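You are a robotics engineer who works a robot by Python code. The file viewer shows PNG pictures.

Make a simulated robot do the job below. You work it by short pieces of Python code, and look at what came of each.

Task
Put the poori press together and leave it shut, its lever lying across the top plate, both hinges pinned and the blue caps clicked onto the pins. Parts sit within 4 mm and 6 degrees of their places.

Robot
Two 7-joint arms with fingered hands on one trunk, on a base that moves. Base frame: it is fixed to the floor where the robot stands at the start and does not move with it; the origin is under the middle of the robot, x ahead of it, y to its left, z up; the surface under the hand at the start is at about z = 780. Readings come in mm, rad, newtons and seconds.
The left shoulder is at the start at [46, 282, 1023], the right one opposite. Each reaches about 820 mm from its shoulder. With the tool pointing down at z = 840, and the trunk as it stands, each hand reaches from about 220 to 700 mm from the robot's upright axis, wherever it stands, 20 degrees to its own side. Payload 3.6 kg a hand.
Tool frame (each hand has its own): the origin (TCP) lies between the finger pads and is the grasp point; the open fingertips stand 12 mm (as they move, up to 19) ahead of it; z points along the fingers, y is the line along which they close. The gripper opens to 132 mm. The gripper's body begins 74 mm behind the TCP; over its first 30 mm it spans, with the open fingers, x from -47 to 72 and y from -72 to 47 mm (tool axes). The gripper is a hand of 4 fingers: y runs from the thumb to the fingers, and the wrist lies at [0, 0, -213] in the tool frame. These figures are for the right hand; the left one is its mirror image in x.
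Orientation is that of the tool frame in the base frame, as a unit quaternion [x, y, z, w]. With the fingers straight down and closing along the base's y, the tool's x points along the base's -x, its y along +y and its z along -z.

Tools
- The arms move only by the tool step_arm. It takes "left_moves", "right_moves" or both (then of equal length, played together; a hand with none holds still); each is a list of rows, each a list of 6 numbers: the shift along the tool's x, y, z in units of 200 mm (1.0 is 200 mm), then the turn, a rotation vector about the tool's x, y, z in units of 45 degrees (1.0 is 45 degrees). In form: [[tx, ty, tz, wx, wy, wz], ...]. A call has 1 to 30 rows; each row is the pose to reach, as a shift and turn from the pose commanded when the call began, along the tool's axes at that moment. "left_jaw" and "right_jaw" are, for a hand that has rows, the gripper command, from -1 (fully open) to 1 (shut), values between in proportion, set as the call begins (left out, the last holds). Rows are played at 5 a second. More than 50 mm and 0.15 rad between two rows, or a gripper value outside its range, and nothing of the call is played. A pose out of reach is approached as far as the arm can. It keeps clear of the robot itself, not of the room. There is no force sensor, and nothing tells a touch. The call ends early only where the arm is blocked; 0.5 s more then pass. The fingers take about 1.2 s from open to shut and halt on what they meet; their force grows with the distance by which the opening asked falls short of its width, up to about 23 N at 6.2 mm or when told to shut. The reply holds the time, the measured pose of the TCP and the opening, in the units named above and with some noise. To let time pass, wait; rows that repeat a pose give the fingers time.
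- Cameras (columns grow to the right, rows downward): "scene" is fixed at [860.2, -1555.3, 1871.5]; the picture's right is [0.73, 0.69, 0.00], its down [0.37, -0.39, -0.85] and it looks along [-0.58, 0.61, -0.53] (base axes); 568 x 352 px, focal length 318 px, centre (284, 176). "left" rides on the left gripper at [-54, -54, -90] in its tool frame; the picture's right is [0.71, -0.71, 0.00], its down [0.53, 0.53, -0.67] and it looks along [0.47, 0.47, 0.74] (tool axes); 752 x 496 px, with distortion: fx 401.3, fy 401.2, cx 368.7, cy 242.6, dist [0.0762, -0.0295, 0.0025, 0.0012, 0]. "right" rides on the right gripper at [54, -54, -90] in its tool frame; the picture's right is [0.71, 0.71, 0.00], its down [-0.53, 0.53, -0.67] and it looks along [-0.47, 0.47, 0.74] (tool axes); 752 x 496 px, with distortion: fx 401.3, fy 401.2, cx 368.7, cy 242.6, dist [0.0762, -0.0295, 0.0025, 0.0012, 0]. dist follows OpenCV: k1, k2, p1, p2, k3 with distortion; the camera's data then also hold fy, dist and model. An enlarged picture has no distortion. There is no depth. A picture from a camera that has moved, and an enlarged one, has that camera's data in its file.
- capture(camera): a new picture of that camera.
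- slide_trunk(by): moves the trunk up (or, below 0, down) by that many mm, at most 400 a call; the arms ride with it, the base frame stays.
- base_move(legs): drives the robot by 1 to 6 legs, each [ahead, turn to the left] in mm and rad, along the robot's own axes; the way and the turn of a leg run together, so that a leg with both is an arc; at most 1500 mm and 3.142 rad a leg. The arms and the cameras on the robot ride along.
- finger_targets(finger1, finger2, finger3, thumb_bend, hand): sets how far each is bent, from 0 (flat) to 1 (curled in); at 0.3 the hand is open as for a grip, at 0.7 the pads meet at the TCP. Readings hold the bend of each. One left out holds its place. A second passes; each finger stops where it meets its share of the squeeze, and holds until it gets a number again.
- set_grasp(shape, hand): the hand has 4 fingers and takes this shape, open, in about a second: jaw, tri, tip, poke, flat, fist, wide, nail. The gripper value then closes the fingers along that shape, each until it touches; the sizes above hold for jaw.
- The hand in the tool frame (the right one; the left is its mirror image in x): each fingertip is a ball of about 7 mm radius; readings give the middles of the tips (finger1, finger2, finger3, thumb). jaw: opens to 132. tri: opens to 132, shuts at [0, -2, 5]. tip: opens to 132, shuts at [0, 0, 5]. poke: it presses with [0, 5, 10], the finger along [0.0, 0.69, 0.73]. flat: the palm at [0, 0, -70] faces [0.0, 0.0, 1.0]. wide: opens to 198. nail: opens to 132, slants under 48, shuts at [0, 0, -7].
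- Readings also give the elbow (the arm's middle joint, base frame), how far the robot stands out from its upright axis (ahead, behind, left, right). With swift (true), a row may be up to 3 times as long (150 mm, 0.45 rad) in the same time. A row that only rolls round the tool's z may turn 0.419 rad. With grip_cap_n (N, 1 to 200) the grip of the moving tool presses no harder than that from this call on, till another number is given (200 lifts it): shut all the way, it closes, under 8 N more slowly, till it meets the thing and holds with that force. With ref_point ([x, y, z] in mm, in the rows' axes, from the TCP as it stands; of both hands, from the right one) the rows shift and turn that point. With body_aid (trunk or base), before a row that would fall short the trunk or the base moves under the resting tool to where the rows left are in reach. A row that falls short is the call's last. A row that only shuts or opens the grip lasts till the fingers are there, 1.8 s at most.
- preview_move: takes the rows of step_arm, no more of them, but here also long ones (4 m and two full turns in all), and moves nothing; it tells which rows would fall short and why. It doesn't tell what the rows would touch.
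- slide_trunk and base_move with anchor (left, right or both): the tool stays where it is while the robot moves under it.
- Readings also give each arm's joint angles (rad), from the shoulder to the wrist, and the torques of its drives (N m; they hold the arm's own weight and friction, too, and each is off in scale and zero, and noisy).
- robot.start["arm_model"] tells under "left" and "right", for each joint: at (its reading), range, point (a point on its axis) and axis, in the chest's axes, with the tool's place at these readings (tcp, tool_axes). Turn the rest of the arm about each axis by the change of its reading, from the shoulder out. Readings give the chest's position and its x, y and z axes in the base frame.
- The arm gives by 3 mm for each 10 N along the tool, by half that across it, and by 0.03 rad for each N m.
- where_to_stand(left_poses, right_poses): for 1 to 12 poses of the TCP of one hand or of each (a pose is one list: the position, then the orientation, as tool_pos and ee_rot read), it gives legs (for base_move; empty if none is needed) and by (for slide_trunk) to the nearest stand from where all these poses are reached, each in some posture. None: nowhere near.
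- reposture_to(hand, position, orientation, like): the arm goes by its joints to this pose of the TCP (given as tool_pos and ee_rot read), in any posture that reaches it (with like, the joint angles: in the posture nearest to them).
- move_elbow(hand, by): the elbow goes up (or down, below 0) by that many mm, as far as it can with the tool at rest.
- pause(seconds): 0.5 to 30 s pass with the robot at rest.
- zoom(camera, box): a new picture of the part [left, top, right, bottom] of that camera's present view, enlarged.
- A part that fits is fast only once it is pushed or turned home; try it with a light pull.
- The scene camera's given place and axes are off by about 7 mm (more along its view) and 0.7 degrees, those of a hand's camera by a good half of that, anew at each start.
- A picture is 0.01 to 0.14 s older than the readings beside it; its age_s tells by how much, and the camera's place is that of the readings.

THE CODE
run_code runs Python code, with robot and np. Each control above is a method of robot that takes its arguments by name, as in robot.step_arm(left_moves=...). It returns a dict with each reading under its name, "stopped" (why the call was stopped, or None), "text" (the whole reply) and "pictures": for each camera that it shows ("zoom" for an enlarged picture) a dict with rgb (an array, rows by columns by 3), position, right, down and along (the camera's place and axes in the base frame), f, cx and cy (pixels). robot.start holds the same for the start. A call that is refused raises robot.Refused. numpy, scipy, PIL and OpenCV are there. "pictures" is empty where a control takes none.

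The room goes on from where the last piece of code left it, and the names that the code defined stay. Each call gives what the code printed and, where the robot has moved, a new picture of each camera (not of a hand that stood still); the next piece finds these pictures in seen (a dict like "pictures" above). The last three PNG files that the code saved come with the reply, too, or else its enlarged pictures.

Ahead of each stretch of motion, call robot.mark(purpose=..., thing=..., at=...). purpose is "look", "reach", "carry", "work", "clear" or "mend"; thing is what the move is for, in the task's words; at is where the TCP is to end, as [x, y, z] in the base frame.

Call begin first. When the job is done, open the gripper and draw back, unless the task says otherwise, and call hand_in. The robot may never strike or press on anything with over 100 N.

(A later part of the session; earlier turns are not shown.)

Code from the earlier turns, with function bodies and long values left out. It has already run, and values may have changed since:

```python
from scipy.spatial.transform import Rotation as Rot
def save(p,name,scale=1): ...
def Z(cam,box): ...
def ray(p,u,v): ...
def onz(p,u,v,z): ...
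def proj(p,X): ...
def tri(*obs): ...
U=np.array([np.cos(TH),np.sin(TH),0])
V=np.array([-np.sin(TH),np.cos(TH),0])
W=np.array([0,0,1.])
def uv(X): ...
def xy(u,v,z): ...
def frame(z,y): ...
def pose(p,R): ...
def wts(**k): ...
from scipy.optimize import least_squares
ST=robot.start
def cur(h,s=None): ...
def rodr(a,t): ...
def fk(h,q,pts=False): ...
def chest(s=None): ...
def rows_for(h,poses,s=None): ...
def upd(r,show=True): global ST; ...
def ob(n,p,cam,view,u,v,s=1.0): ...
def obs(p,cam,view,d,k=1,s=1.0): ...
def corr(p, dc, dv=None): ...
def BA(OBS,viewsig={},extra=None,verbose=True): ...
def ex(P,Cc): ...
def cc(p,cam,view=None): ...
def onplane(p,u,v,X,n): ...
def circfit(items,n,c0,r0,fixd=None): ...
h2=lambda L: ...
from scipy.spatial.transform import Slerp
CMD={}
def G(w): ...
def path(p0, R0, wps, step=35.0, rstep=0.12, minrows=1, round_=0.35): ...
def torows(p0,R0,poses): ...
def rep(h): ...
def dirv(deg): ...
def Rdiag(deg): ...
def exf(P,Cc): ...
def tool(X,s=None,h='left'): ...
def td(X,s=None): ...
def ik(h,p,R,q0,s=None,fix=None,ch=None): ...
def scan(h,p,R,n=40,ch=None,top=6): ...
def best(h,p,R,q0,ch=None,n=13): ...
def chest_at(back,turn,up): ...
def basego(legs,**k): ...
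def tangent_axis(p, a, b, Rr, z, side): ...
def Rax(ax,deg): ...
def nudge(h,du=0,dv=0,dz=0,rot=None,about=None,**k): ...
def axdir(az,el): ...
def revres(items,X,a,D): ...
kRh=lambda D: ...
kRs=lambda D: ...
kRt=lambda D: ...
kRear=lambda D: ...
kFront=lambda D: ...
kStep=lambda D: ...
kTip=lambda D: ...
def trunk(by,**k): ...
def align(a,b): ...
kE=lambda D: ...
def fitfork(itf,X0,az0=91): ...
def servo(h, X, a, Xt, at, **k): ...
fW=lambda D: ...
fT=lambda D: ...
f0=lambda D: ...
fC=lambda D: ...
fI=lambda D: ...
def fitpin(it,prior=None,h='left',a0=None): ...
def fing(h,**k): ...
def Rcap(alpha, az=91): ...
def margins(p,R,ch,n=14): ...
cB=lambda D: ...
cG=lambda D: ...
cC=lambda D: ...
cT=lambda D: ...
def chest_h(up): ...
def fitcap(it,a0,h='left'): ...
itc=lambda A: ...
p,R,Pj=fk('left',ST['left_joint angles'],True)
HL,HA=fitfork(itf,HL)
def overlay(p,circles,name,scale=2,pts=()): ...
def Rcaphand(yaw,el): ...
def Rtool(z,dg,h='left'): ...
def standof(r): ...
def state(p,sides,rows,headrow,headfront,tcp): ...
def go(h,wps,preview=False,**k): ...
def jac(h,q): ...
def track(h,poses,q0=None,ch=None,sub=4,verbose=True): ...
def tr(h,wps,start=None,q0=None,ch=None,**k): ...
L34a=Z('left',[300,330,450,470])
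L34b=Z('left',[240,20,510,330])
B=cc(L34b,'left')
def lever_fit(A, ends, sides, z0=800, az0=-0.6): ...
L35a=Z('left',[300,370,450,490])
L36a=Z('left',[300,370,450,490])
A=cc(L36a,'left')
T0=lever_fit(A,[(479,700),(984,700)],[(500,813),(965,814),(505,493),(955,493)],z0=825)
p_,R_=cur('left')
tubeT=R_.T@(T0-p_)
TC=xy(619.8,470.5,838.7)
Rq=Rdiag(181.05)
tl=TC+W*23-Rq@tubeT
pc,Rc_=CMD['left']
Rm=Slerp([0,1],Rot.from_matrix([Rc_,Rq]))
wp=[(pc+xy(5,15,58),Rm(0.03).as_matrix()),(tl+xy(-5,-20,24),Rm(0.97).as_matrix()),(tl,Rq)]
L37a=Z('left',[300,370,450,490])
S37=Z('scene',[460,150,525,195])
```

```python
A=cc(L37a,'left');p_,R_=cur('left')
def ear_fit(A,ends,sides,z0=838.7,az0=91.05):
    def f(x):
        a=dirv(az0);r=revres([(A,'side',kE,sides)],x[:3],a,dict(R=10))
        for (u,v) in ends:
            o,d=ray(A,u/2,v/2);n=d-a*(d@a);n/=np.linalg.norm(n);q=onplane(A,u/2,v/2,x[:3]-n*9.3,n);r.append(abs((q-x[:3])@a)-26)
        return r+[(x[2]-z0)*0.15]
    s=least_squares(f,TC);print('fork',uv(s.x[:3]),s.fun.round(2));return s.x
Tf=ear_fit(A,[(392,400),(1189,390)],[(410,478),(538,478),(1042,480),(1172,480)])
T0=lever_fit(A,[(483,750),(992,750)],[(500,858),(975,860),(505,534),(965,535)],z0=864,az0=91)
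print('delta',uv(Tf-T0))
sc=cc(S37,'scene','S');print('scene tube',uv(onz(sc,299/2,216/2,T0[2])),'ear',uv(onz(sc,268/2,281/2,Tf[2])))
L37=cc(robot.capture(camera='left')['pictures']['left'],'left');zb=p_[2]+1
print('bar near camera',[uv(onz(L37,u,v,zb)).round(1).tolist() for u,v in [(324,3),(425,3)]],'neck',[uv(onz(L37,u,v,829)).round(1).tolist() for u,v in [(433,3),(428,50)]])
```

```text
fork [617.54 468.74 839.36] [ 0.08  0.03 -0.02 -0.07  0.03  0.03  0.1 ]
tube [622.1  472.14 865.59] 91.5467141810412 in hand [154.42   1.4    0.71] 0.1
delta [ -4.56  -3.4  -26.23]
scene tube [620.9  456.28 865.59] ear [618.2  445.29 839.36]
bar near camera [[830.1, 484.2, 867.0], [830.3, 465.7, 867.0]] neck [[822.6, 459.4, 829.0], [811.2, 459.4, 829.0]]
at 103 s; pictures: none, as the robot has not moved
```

```python
pc,Rc_=CMD['left'];ab=T0+(pc-p_)
r=nudge('left',-2.8,-3.4,-7,rot=Rax(W,0.39)@Rax(V,-1.1),about=ab,step=4)
L38a=Z('left',[300,370,450,490]);S38=Z('scene',[462,152,492,182]);save(L38a,'a.png',2);save(S38,'b.png',2)
```

```text
t 103.6 stopped None left uv [773.17 472.55 861.1 ] z [0.016, 0.003, -1.0] y [-0.721, 0.693, -0.009] w 25.3 bend [0.64, 0.64, 0.64, 0.63]
  err [1.76 0.43 0.45] [ 0.17  0.19 -0.31]
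  tips [[-17.6, 0.1, 4.2], [0.6, 17.6, 4.6], [17.1, 0.8, 3.7], [0.1, -16.3, 4.0]] 
  q [-1.002, 0.836, 1.152, 1.738, -1.822, 1.721, 0.106] tq [-6.19, 9.33, 5.52, 1.0, -0.17, 0.03, 0.04] elbow [ 563.19  674.73 1037.3 ] chest [  61.23  485.33 1104.6 ]
at 104 s; pictures: scene, left, a.png, b.png
```

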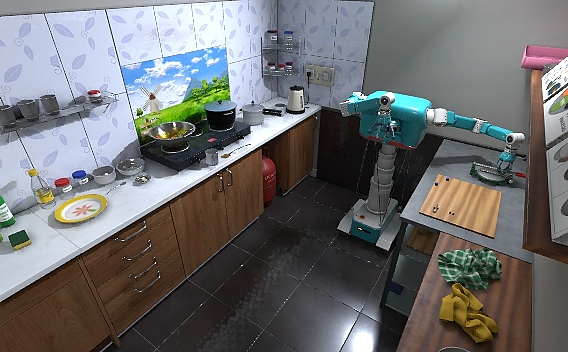

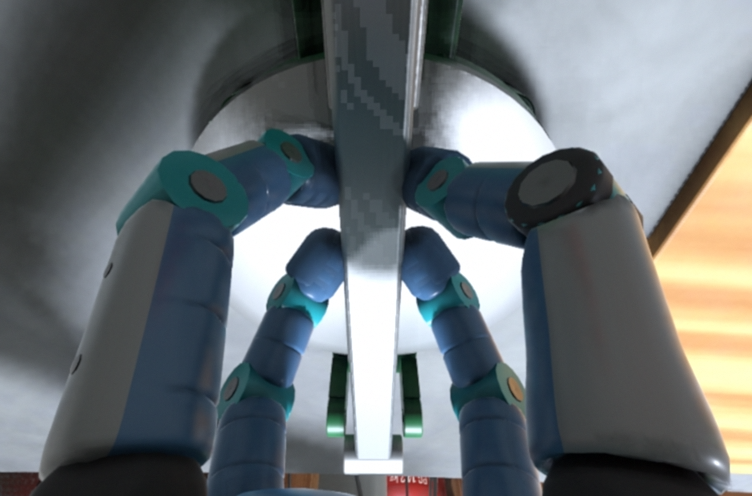

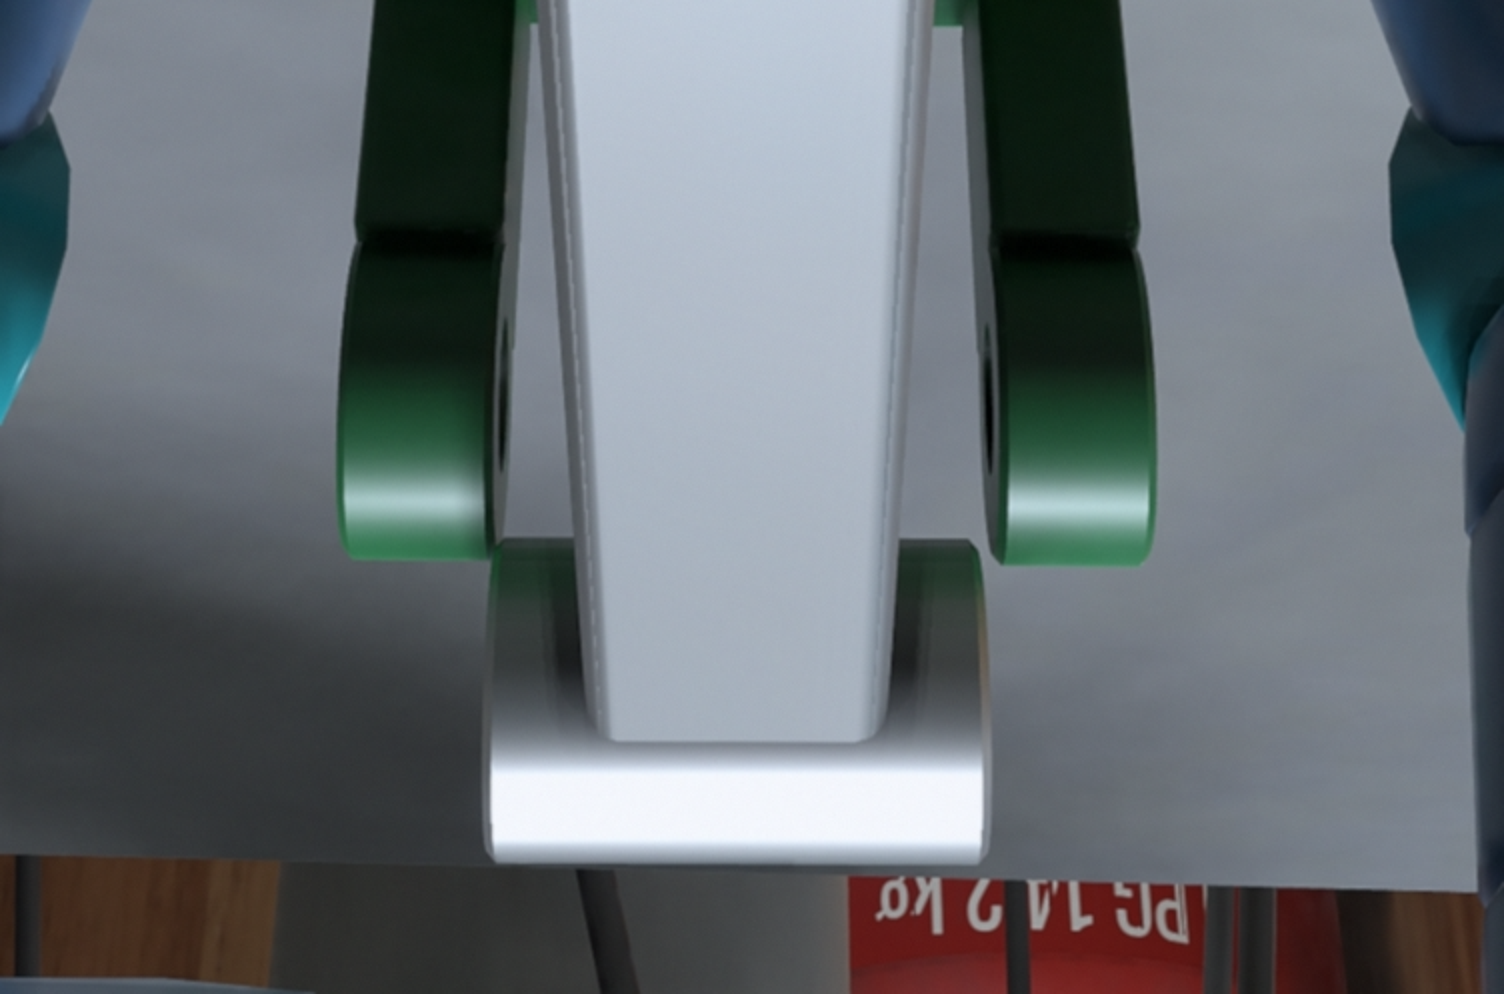

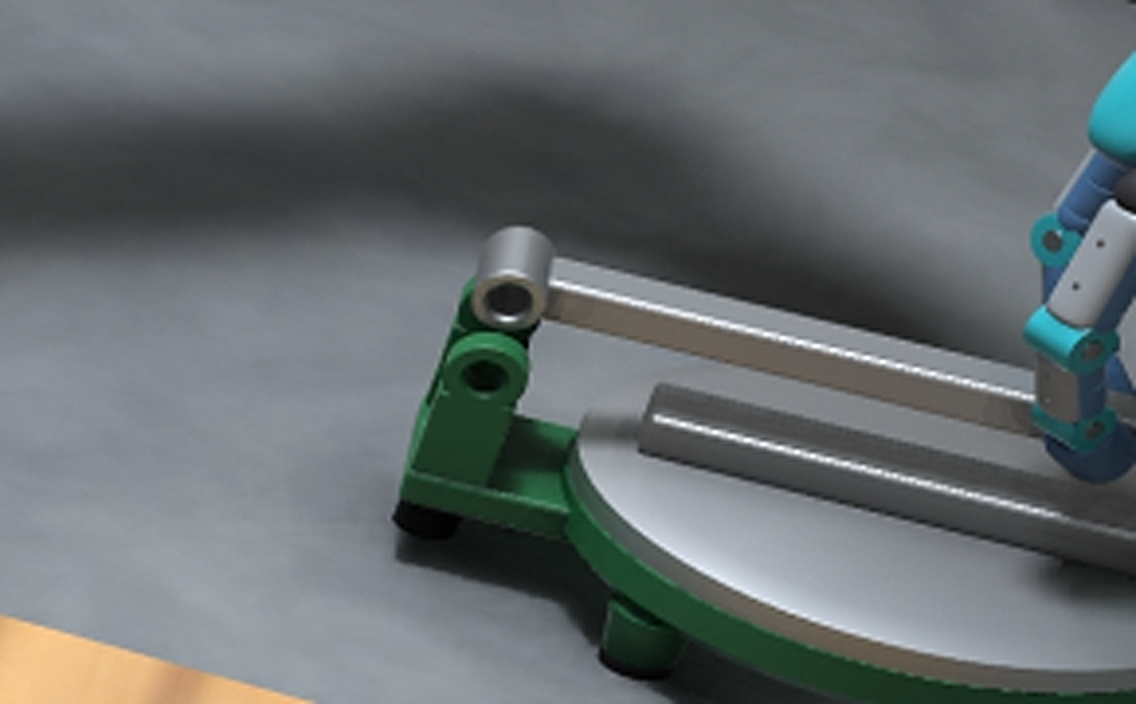

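```python
rep('left')
p=Z('left',[300,370,450,490]); save(p,'L39a',2)
p2=Z('scene',[462,152,492,182]); save(p2,'S39',2)
p3=robot.capture(camera='left')['pictures']['left']; save(p3,'L39',1)
import inspect
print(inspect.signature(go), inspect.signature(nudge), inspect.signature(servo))
print(ST.keys())
```

```text
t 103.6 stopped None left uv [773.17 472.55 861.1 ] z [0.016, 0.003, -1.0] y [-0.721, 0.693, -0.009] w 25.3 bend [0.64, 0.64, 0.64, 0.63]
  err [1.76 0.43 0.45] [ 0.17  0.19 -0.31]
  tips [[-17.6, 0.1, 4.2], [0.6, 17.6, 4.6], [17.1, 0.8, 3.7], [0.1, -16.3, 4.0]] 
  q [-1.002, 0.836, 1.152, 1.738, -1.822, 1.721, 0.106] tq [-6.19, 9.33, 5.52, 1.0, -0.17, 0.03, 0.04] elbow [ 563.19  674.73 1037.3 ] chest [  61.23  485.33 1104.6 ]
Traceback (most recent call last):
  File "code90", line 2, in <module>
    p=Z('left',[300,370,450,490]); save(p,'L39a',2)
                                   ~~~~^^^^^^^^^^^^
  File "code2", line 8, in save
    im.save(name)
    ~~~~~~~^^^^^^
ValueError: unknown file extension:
at 104 s; pictures: 287_zoom.png
```

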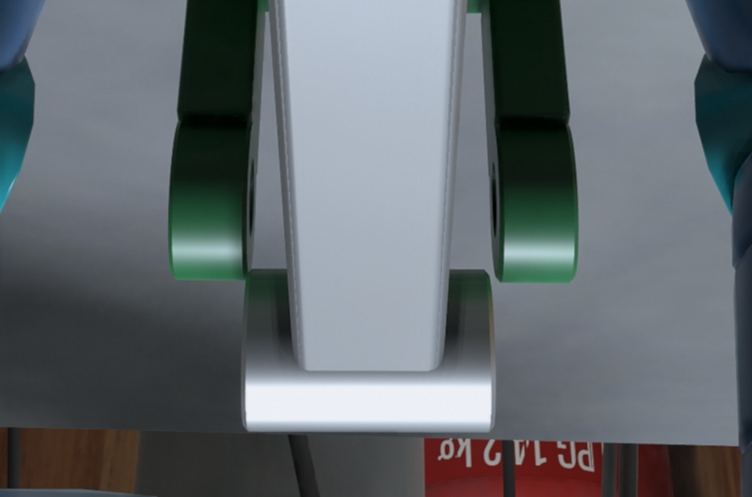

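```python
p2=Z('scene',[462,152,492,182]); save(p2,'S39.png',2)
p3=robot.capture(camera='left')['pictures']['left']; save(p3,'L39.png',1)
import inspect
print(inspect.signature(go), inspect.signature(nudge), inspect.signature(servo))
print(ST.keys())
c=cc(p,'left'); print({k:(np.round(v,3) if not isinstance(v,(dict,type(None))) and k!='rgb' else None) for k,v in c.items()} if isinstance(c,dict) else type(c))
```

```text
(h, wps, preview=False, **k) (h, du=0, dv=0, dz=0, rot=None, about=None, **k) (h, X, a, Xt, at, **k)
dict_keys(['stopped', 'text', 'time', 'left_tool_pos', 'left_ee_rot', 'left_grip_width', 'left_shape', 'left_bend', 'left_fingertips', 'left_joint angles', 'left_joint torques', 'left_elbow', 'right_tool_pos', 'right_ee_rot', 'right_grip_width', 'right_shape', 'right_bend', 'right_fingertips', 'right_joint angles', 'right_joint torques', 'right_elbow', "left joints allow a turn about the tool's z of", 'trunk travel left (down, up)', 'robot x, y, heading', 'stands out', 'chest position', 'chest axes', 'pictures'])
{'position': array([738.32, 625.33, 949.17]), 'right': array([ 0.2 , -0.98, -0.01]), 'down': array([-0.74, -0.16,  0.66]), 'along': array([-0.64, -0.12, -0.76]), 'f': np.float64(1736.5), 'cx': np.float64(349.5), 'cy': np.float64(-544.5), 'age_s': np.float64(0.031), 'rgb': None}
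at 104 s; pictures: S39.png, L39.png
```

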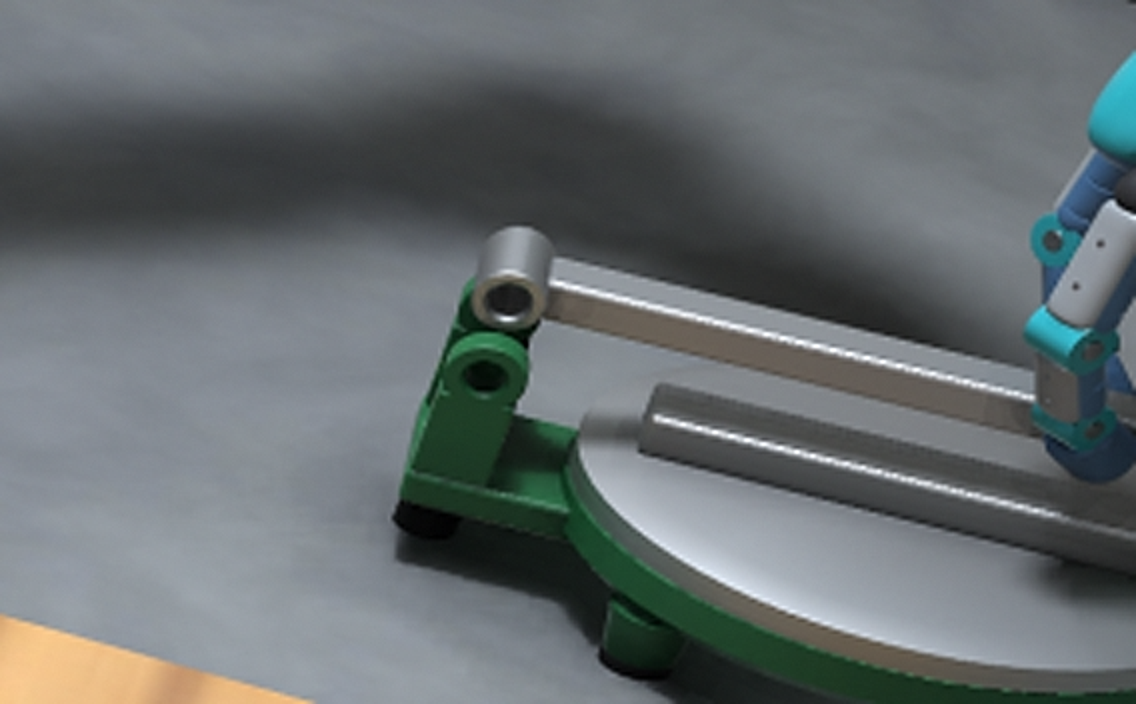

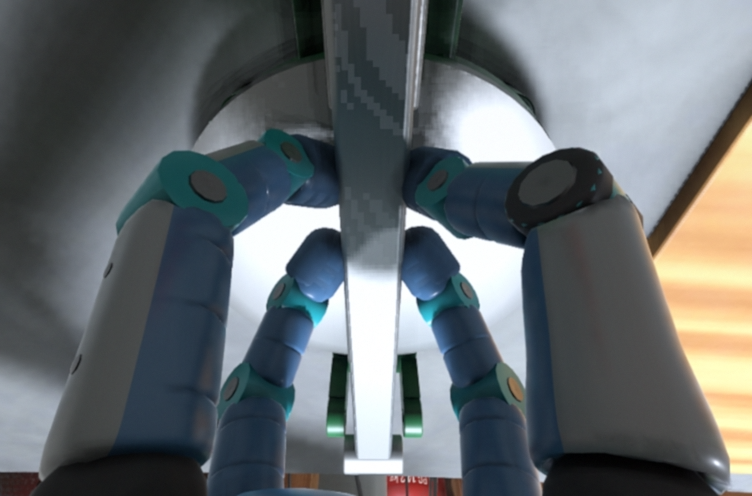

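```python
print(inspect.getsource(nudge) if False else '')
pc,Rc=cur('left')[:2]
robot.mark(purpose='carry',thing='lever',at=[float(x) for x in xy(773.2,472,842)])
nudge('left',0,-0.6,-10,step=3)
rep('left')
p=Z('left',[300,370,450,490]); save(p,'L40a.png',2)
p2=Z('scene',[462,152,492,182]); save(p2,'S40.png',2)
```

```text
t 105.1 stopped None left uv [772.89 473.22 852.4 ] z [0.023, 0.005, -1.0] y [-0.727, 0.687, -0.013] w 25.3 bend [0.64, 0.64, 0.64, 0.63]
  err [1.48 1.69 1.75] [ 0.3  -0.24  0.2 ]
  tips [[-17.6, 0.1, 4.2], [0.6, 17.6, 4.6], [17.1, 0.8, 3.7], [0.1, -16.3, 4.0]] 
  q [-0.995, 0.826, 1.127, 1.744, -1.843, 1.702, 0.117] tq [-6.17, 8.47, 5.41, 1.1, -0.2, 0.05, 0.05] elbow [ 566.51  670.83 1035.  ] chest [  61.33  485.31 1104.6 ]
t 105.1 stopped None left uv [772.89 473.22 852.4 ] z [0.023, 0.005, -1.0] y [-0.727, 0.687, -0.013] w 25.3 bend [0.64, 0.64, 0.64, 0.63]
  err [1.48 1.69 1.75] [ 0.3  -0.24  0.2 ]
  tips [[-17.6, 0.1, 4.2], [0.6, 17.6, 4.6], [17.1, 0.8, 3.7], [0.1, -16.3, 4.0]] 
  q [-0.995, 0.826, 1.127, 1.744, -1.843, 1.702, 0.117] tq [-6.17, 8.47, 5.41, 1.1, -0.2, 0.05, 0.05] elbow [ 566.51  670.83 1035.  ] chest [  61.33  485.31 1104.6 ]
at 105 s; pictures: scene, left, L40a.png, S40.png
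```

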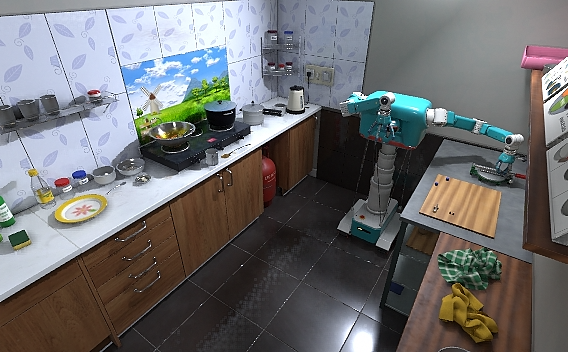

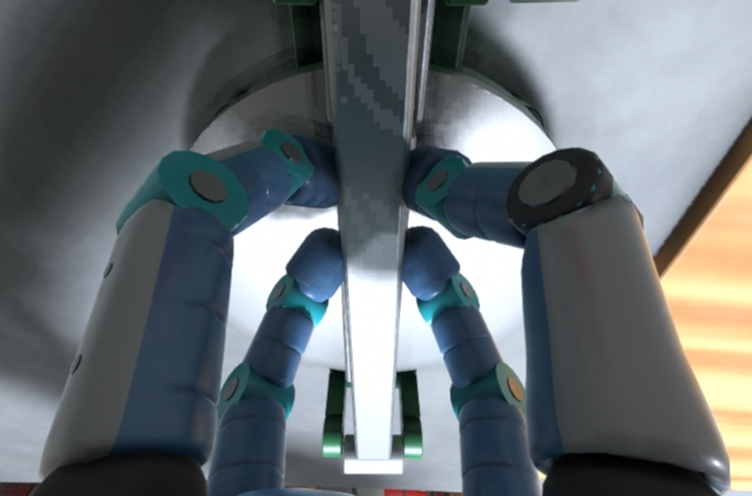

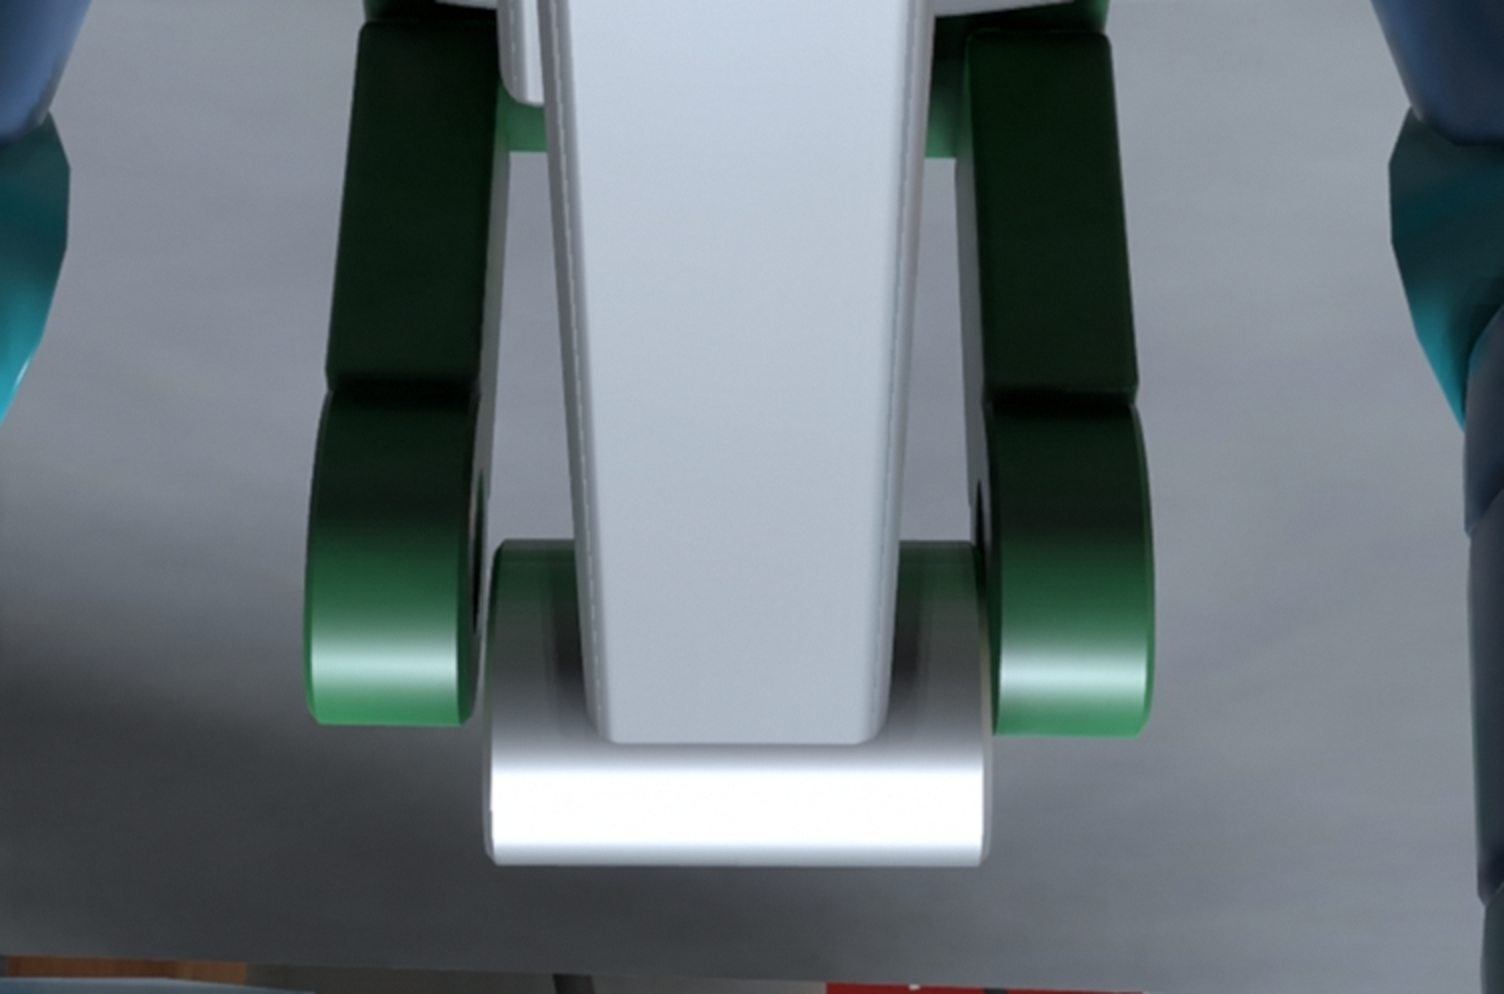

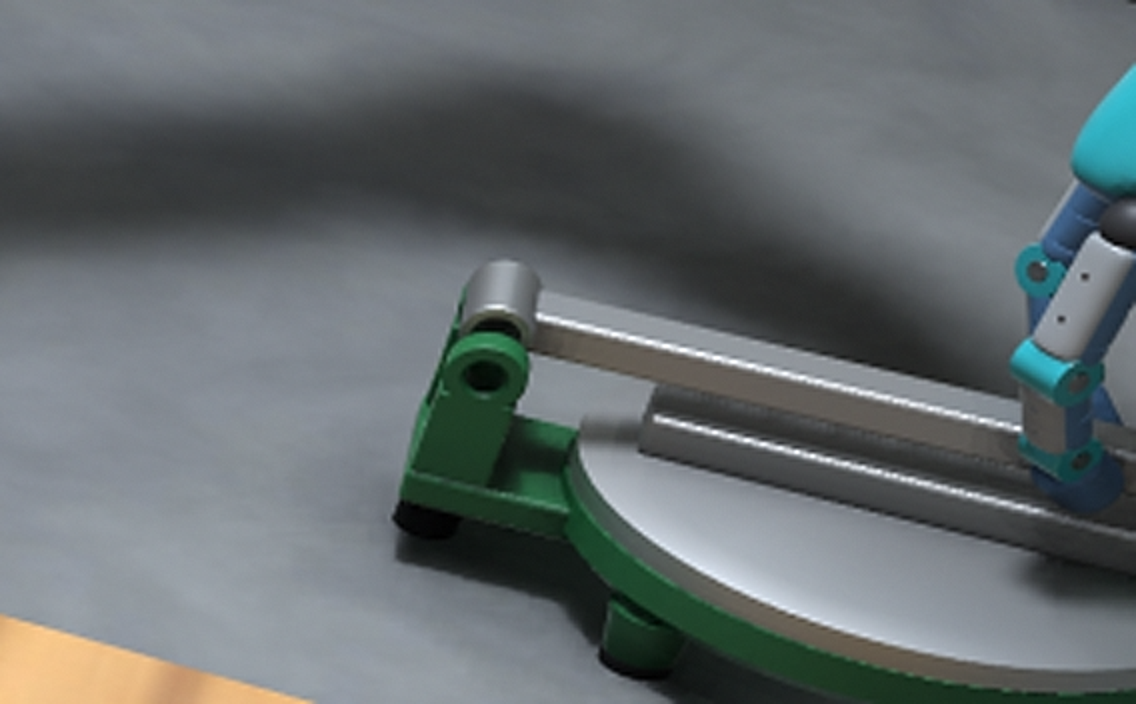

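```python
nudge('left',0,0,-9.5,step=3)
p=Z('left',[300,370,450,490]); save(p,'L41a.png',2)
p2=Z('scene',[462,152,492,182]); save(p2,'S41.png',2)
p3=Z('scene',[460,150,525,195]); save(p3,'S41b.png',2)
```

```text
t 106.6 stopped None left uv [773.15 472.46 844.1 ] z [0.02, 0.002, -1.0] y [-0.724, 0.69, -0.013] w 25.5 bend [0.64, 0.64, 0.65, 0.63]
  err [1.74 0.93 2.95] [ 0.12 -0.06 -0.05]
  tips [[-17.6, 0.1, 4.2], [0.6, 17.6, 4.6], [17.1, 0.8, 3.7], [0.1, -16.3, 4.0]] 
  q [-0.986, 0.822, 1.11, 1.733, -1.852, 1.688, 0.11] tq [-5.98, 7.65, 3.11, 0.1, -0.45, -0.22, 0.05] elbow [ 561.8   674.39 1030.5 ] chest [  59.68  484.72 1104.2 ]
at 107 s; pictures: scene, left, L41a.png, S41.png, S41b.png
```

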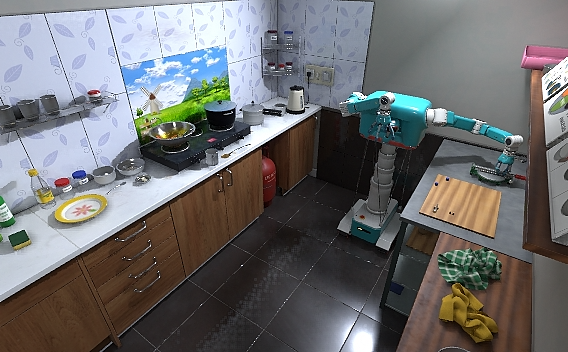

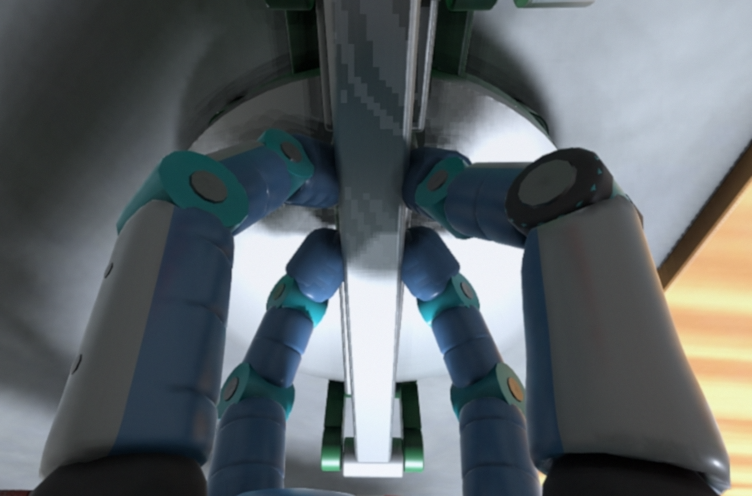

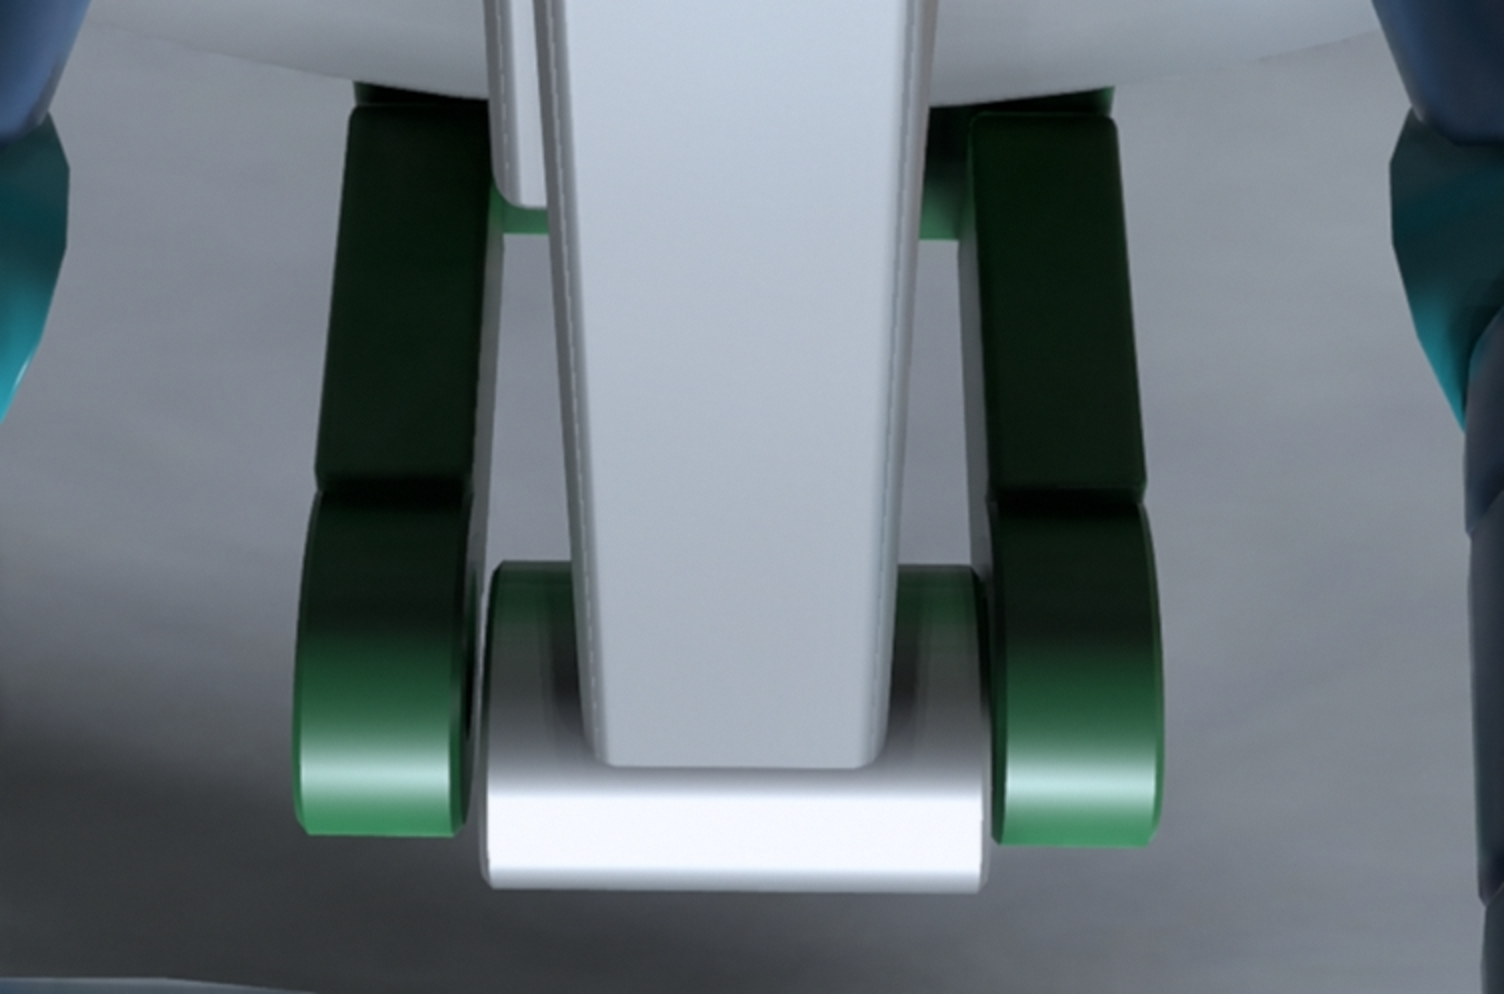

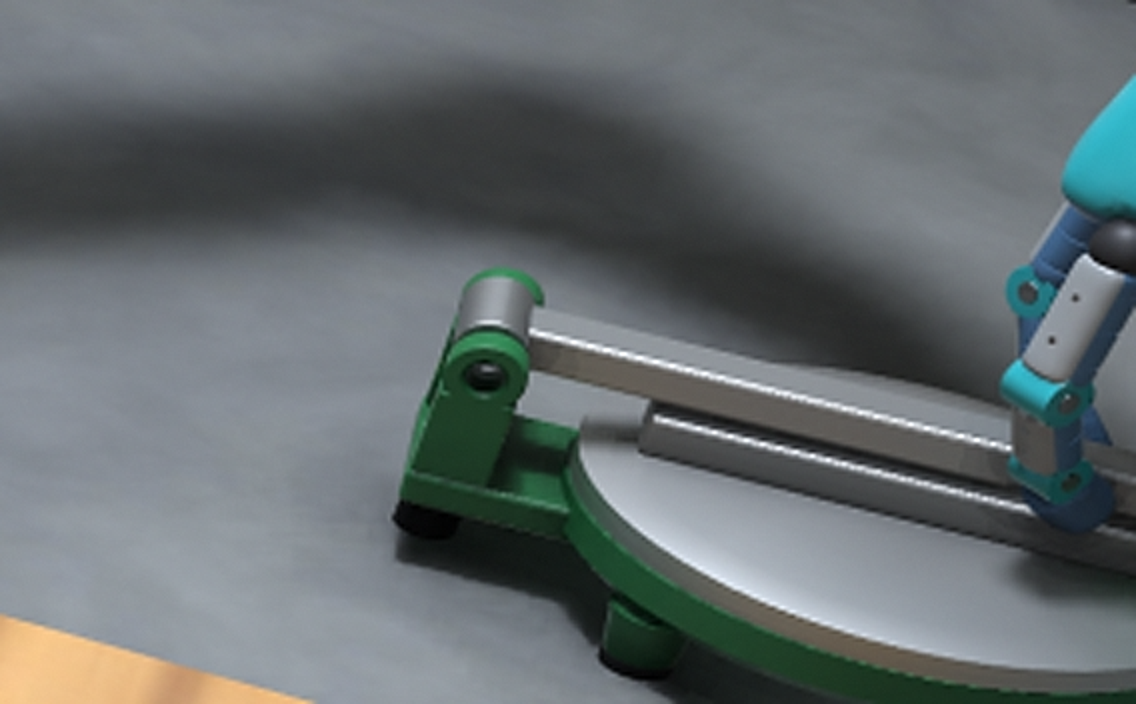

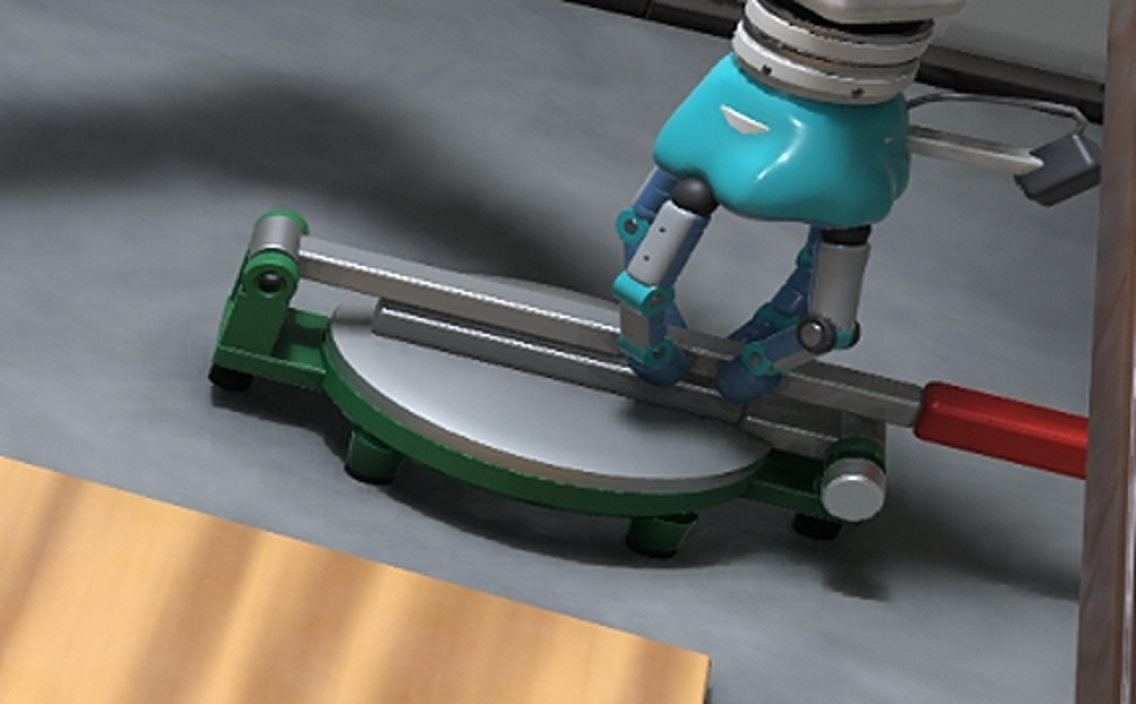

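```python
ps=Z('scene',[466,158,478,170]); save(ps,'S41c.png',2)
cs=cc(ps,'scene','S')
print(uv(TC) if False else TC)
import inspect
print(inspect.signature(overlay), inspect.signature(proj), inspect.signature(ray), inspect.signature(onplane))
print(ps['rgb'].shape)
```

```text
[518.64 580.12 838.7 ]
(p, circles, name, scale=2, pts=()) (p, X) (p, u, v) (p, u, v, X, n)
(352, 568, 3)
at 107 s; pictures: S41c.png
```

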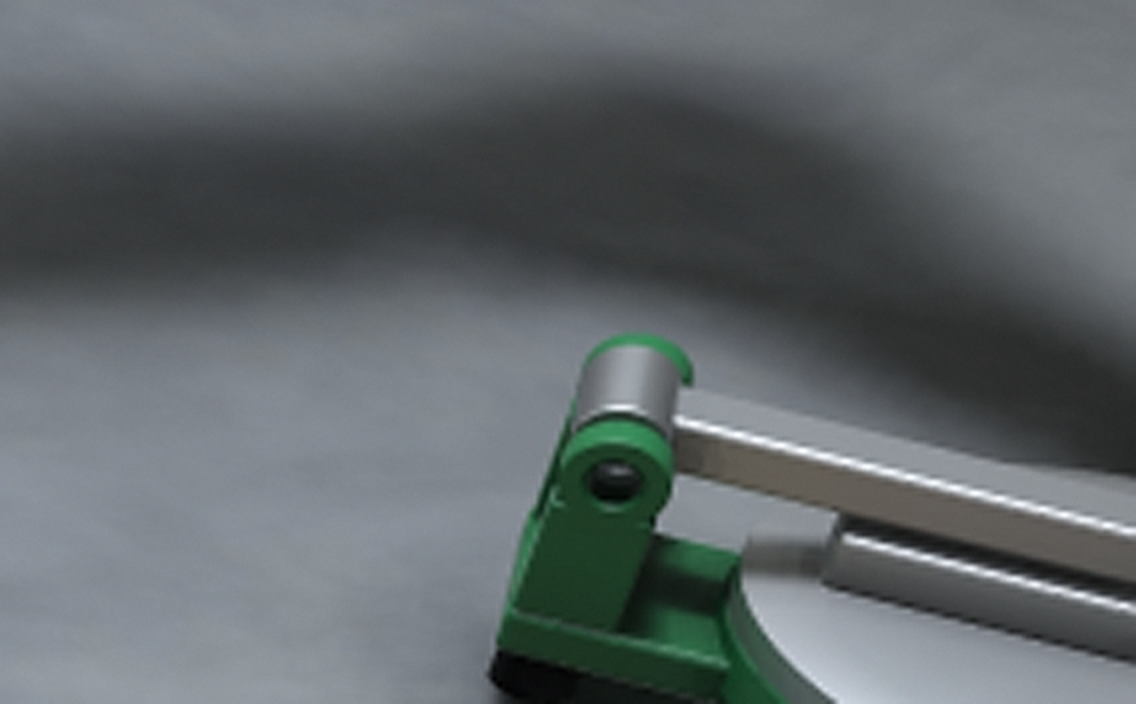

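```python
from PIL import Image, ImageDraw
def circ(C,n,r,k=72):
    n=n/np.linalg.norm(n); a=np.cross(n,W); a/=np.linalg.norm(a); b=np.cross(n,a)
    t=np.linspace(0,2*np.pi,k); return C+r*(np.cos(t)[:,None]*a+np.sin(t)[:,None]*b)
def draw(pic,c,items,name,S=4,crop=None):
    im=Image.fromarray(pic['rgb']).resize((pic['rgb'].shape[1]*S,pic['rgb'].shape[0]*S),Image.BICUBIC); d=ImageDraw.Draw(im)
    for P,col in items:
        q=[tuple((np.array(proj(c,X))+0.5)*S) for X in P]
        d.line(q,fill=col,width=1)
    if crop: im=im.crop(crop)
    im.save(name)
Hn=onplane(cs,616/2-0.5,479/2-0.5,TC-26*HA,HA); print(uv(Hn))
C0=Hn+26*HA
du,dz=-1.5,3.5
Ct=C0+du*U+dz*W
items=[(circ(C0+s*HA,HA,10),'yellow') for s in(-26,-16,16,26)]+[(circ(Ct+s*HA,HA,9),'red') for s in(-15,15)]+[(circ(Hn,HA,5.87),'yellow')]
draw(ps,cs,items,'o.png',S=8,crop=(2050,1200,2950,2200))
```

```text
[618.92 444.48 840.15]
at 107 s; pictures: o.png
```

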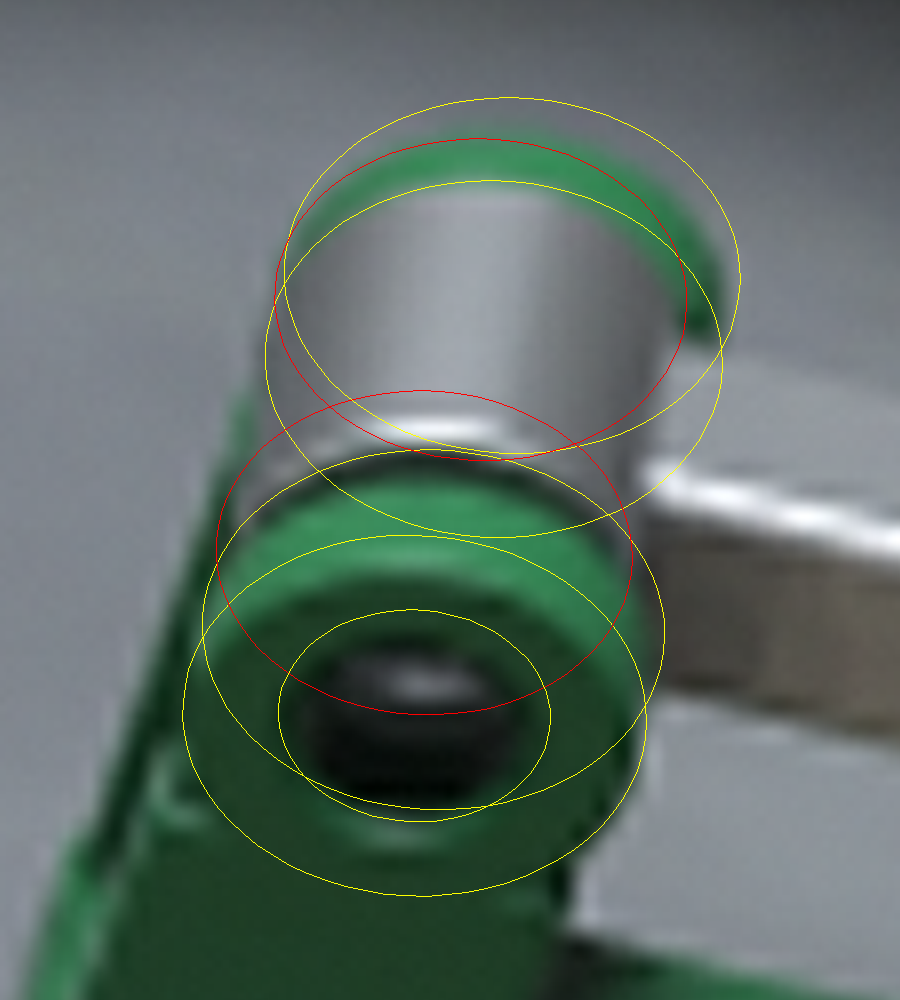

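```python
print(type(CMD['left']), CMD['left'][0])
pc,Rc=CMD['left'][0],CMD['left'][1]
Rn=Rax(V,-1.1)@Rc
pn=pc+1.5*U+0.5*W+0.2*V
print(Rax(V,-1.1)@(-U*154))
go('left',[(pn,Rn)],base='cmd',step=3)
p=Z('left',[300,370,450,490]); save(p,'L42a.png',2)
ps=Z('scene',[466,158,478,170]); save(ps,'S42c.png',2)
```

```text
<class 'tuple'> [667.27 610.05 841.15]
[-151.14  -29.38   -2.96]
t 107.3 stopped None left uv [773.66 472.46 844.3 ] z [0.039, -0.004, -0.999] y [-0.723, 0.69, -0.031] w 25.5 bend [0.64, 0.64, 0.65, 0.63]
  err [0.75 0.73 2.65] [-0.25 -0.04 -0.06]
  tips [[-17.6, 0.1, 4.2], [0.6, 17.6, 4.6], [17.1, 0.8, 3.7], [0.1, -16.3, 4.0]] 
  q [-0.99, 0.81, 1.115, 1.751, -1.864, 1.672, 0.112] tq [-6.46, 7.52, 3.69, 0.02, -0.65, -0.36, 0.05] elbow [ 559.16  677.05 1031.9 ] chest [  59.78  484.7  1104.1 ]
at 107 s; pictures: scene, L42a.png, S42c.png
```

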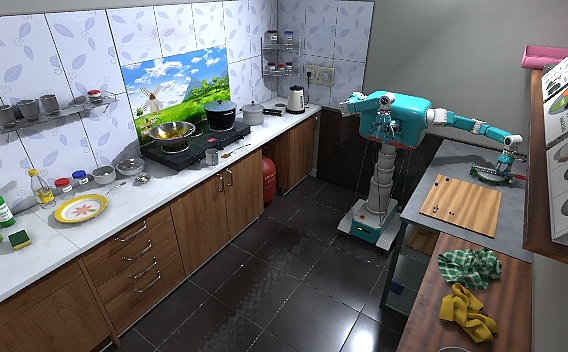

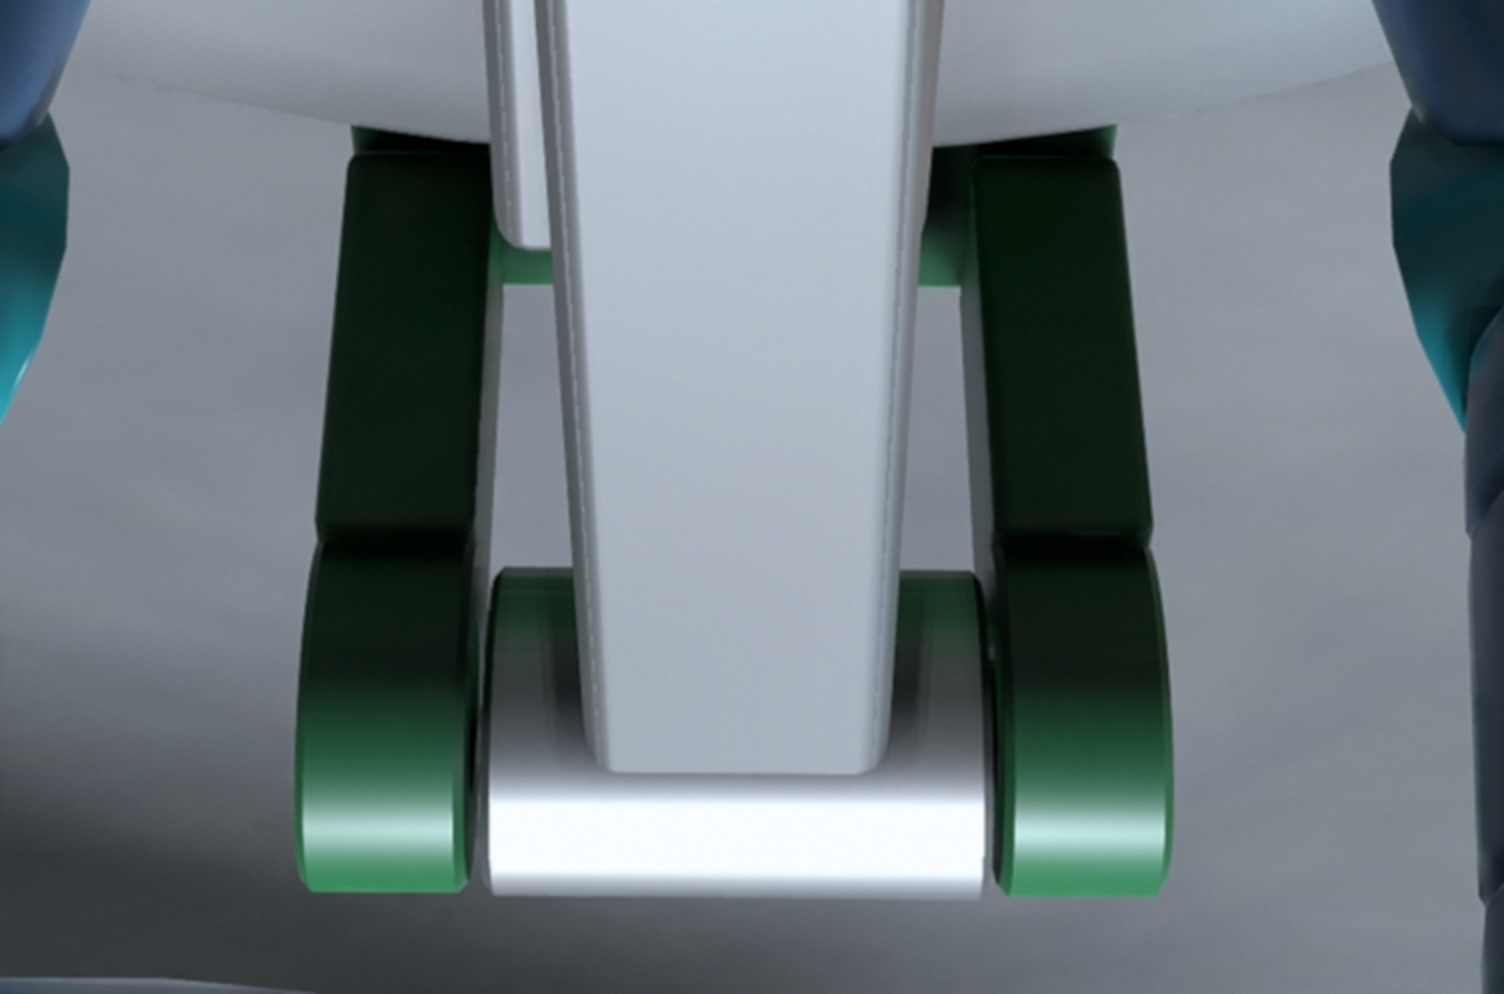

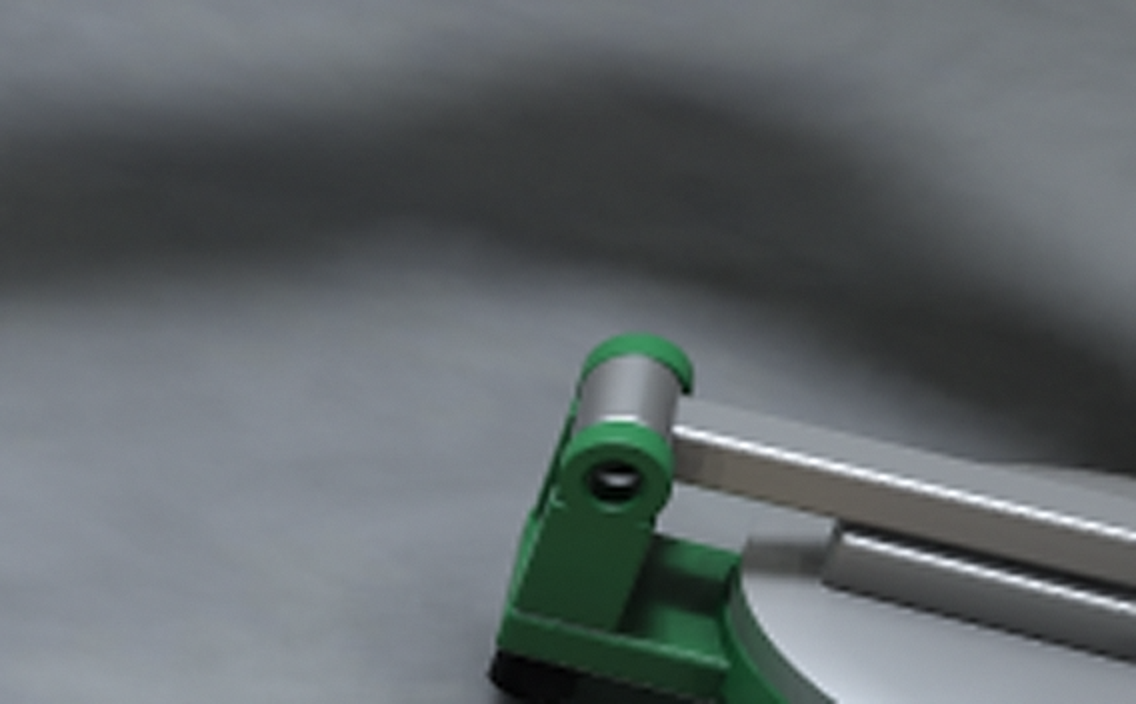

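```python
pc,Rc=CMD['left']
robot.mark(purpose='clear',thing='lever',at=[float(x) for x in pc+3*W])
go('left',[(pc+1.5*W,Rc)],base='cmd',w=50,step=0.5,hold=1)
p=Z('left',[300,370,450,490]); save(p,'L43a.png',2)
ps=Z('scene',[466,158,478,170]); save(ps,'S43c.png',2)
p3=Z('scene',[410,150,530,245]); save(p3,'S43b.png',2)
```

```text
t 109.4 stopped None left uv [774.12 472.17 844.6 ] z [0.04, -0.002, -0.999] y [-0.723, 0.69, -0.031] w 51.1 bend [0.55, 0.55, 0.55, 0.54]
  err [1.2  0.44 1.45] [-0.11 -0.12 -0.06]
  tips [[-32.2, 0.1, 5.5], [-0.4, 32.1, 5.0], [31.8, -0.1, 4.8], [0.3, -32.1, 5.4]] 
  q [-0.99, 0.81, 1.11, 1.751, -1.869, 1.67, 0.113] tq [-6.49, 8.78, 4.91, 1.05, -0.15, 0.1, 0.06] elbow [ 563.    678.44 1028.6 ] chest [  60.39  484.68 1104.3 ]
at 109 s; pictures: scene, left, L43a.png, S43c.png, S43b.png
```

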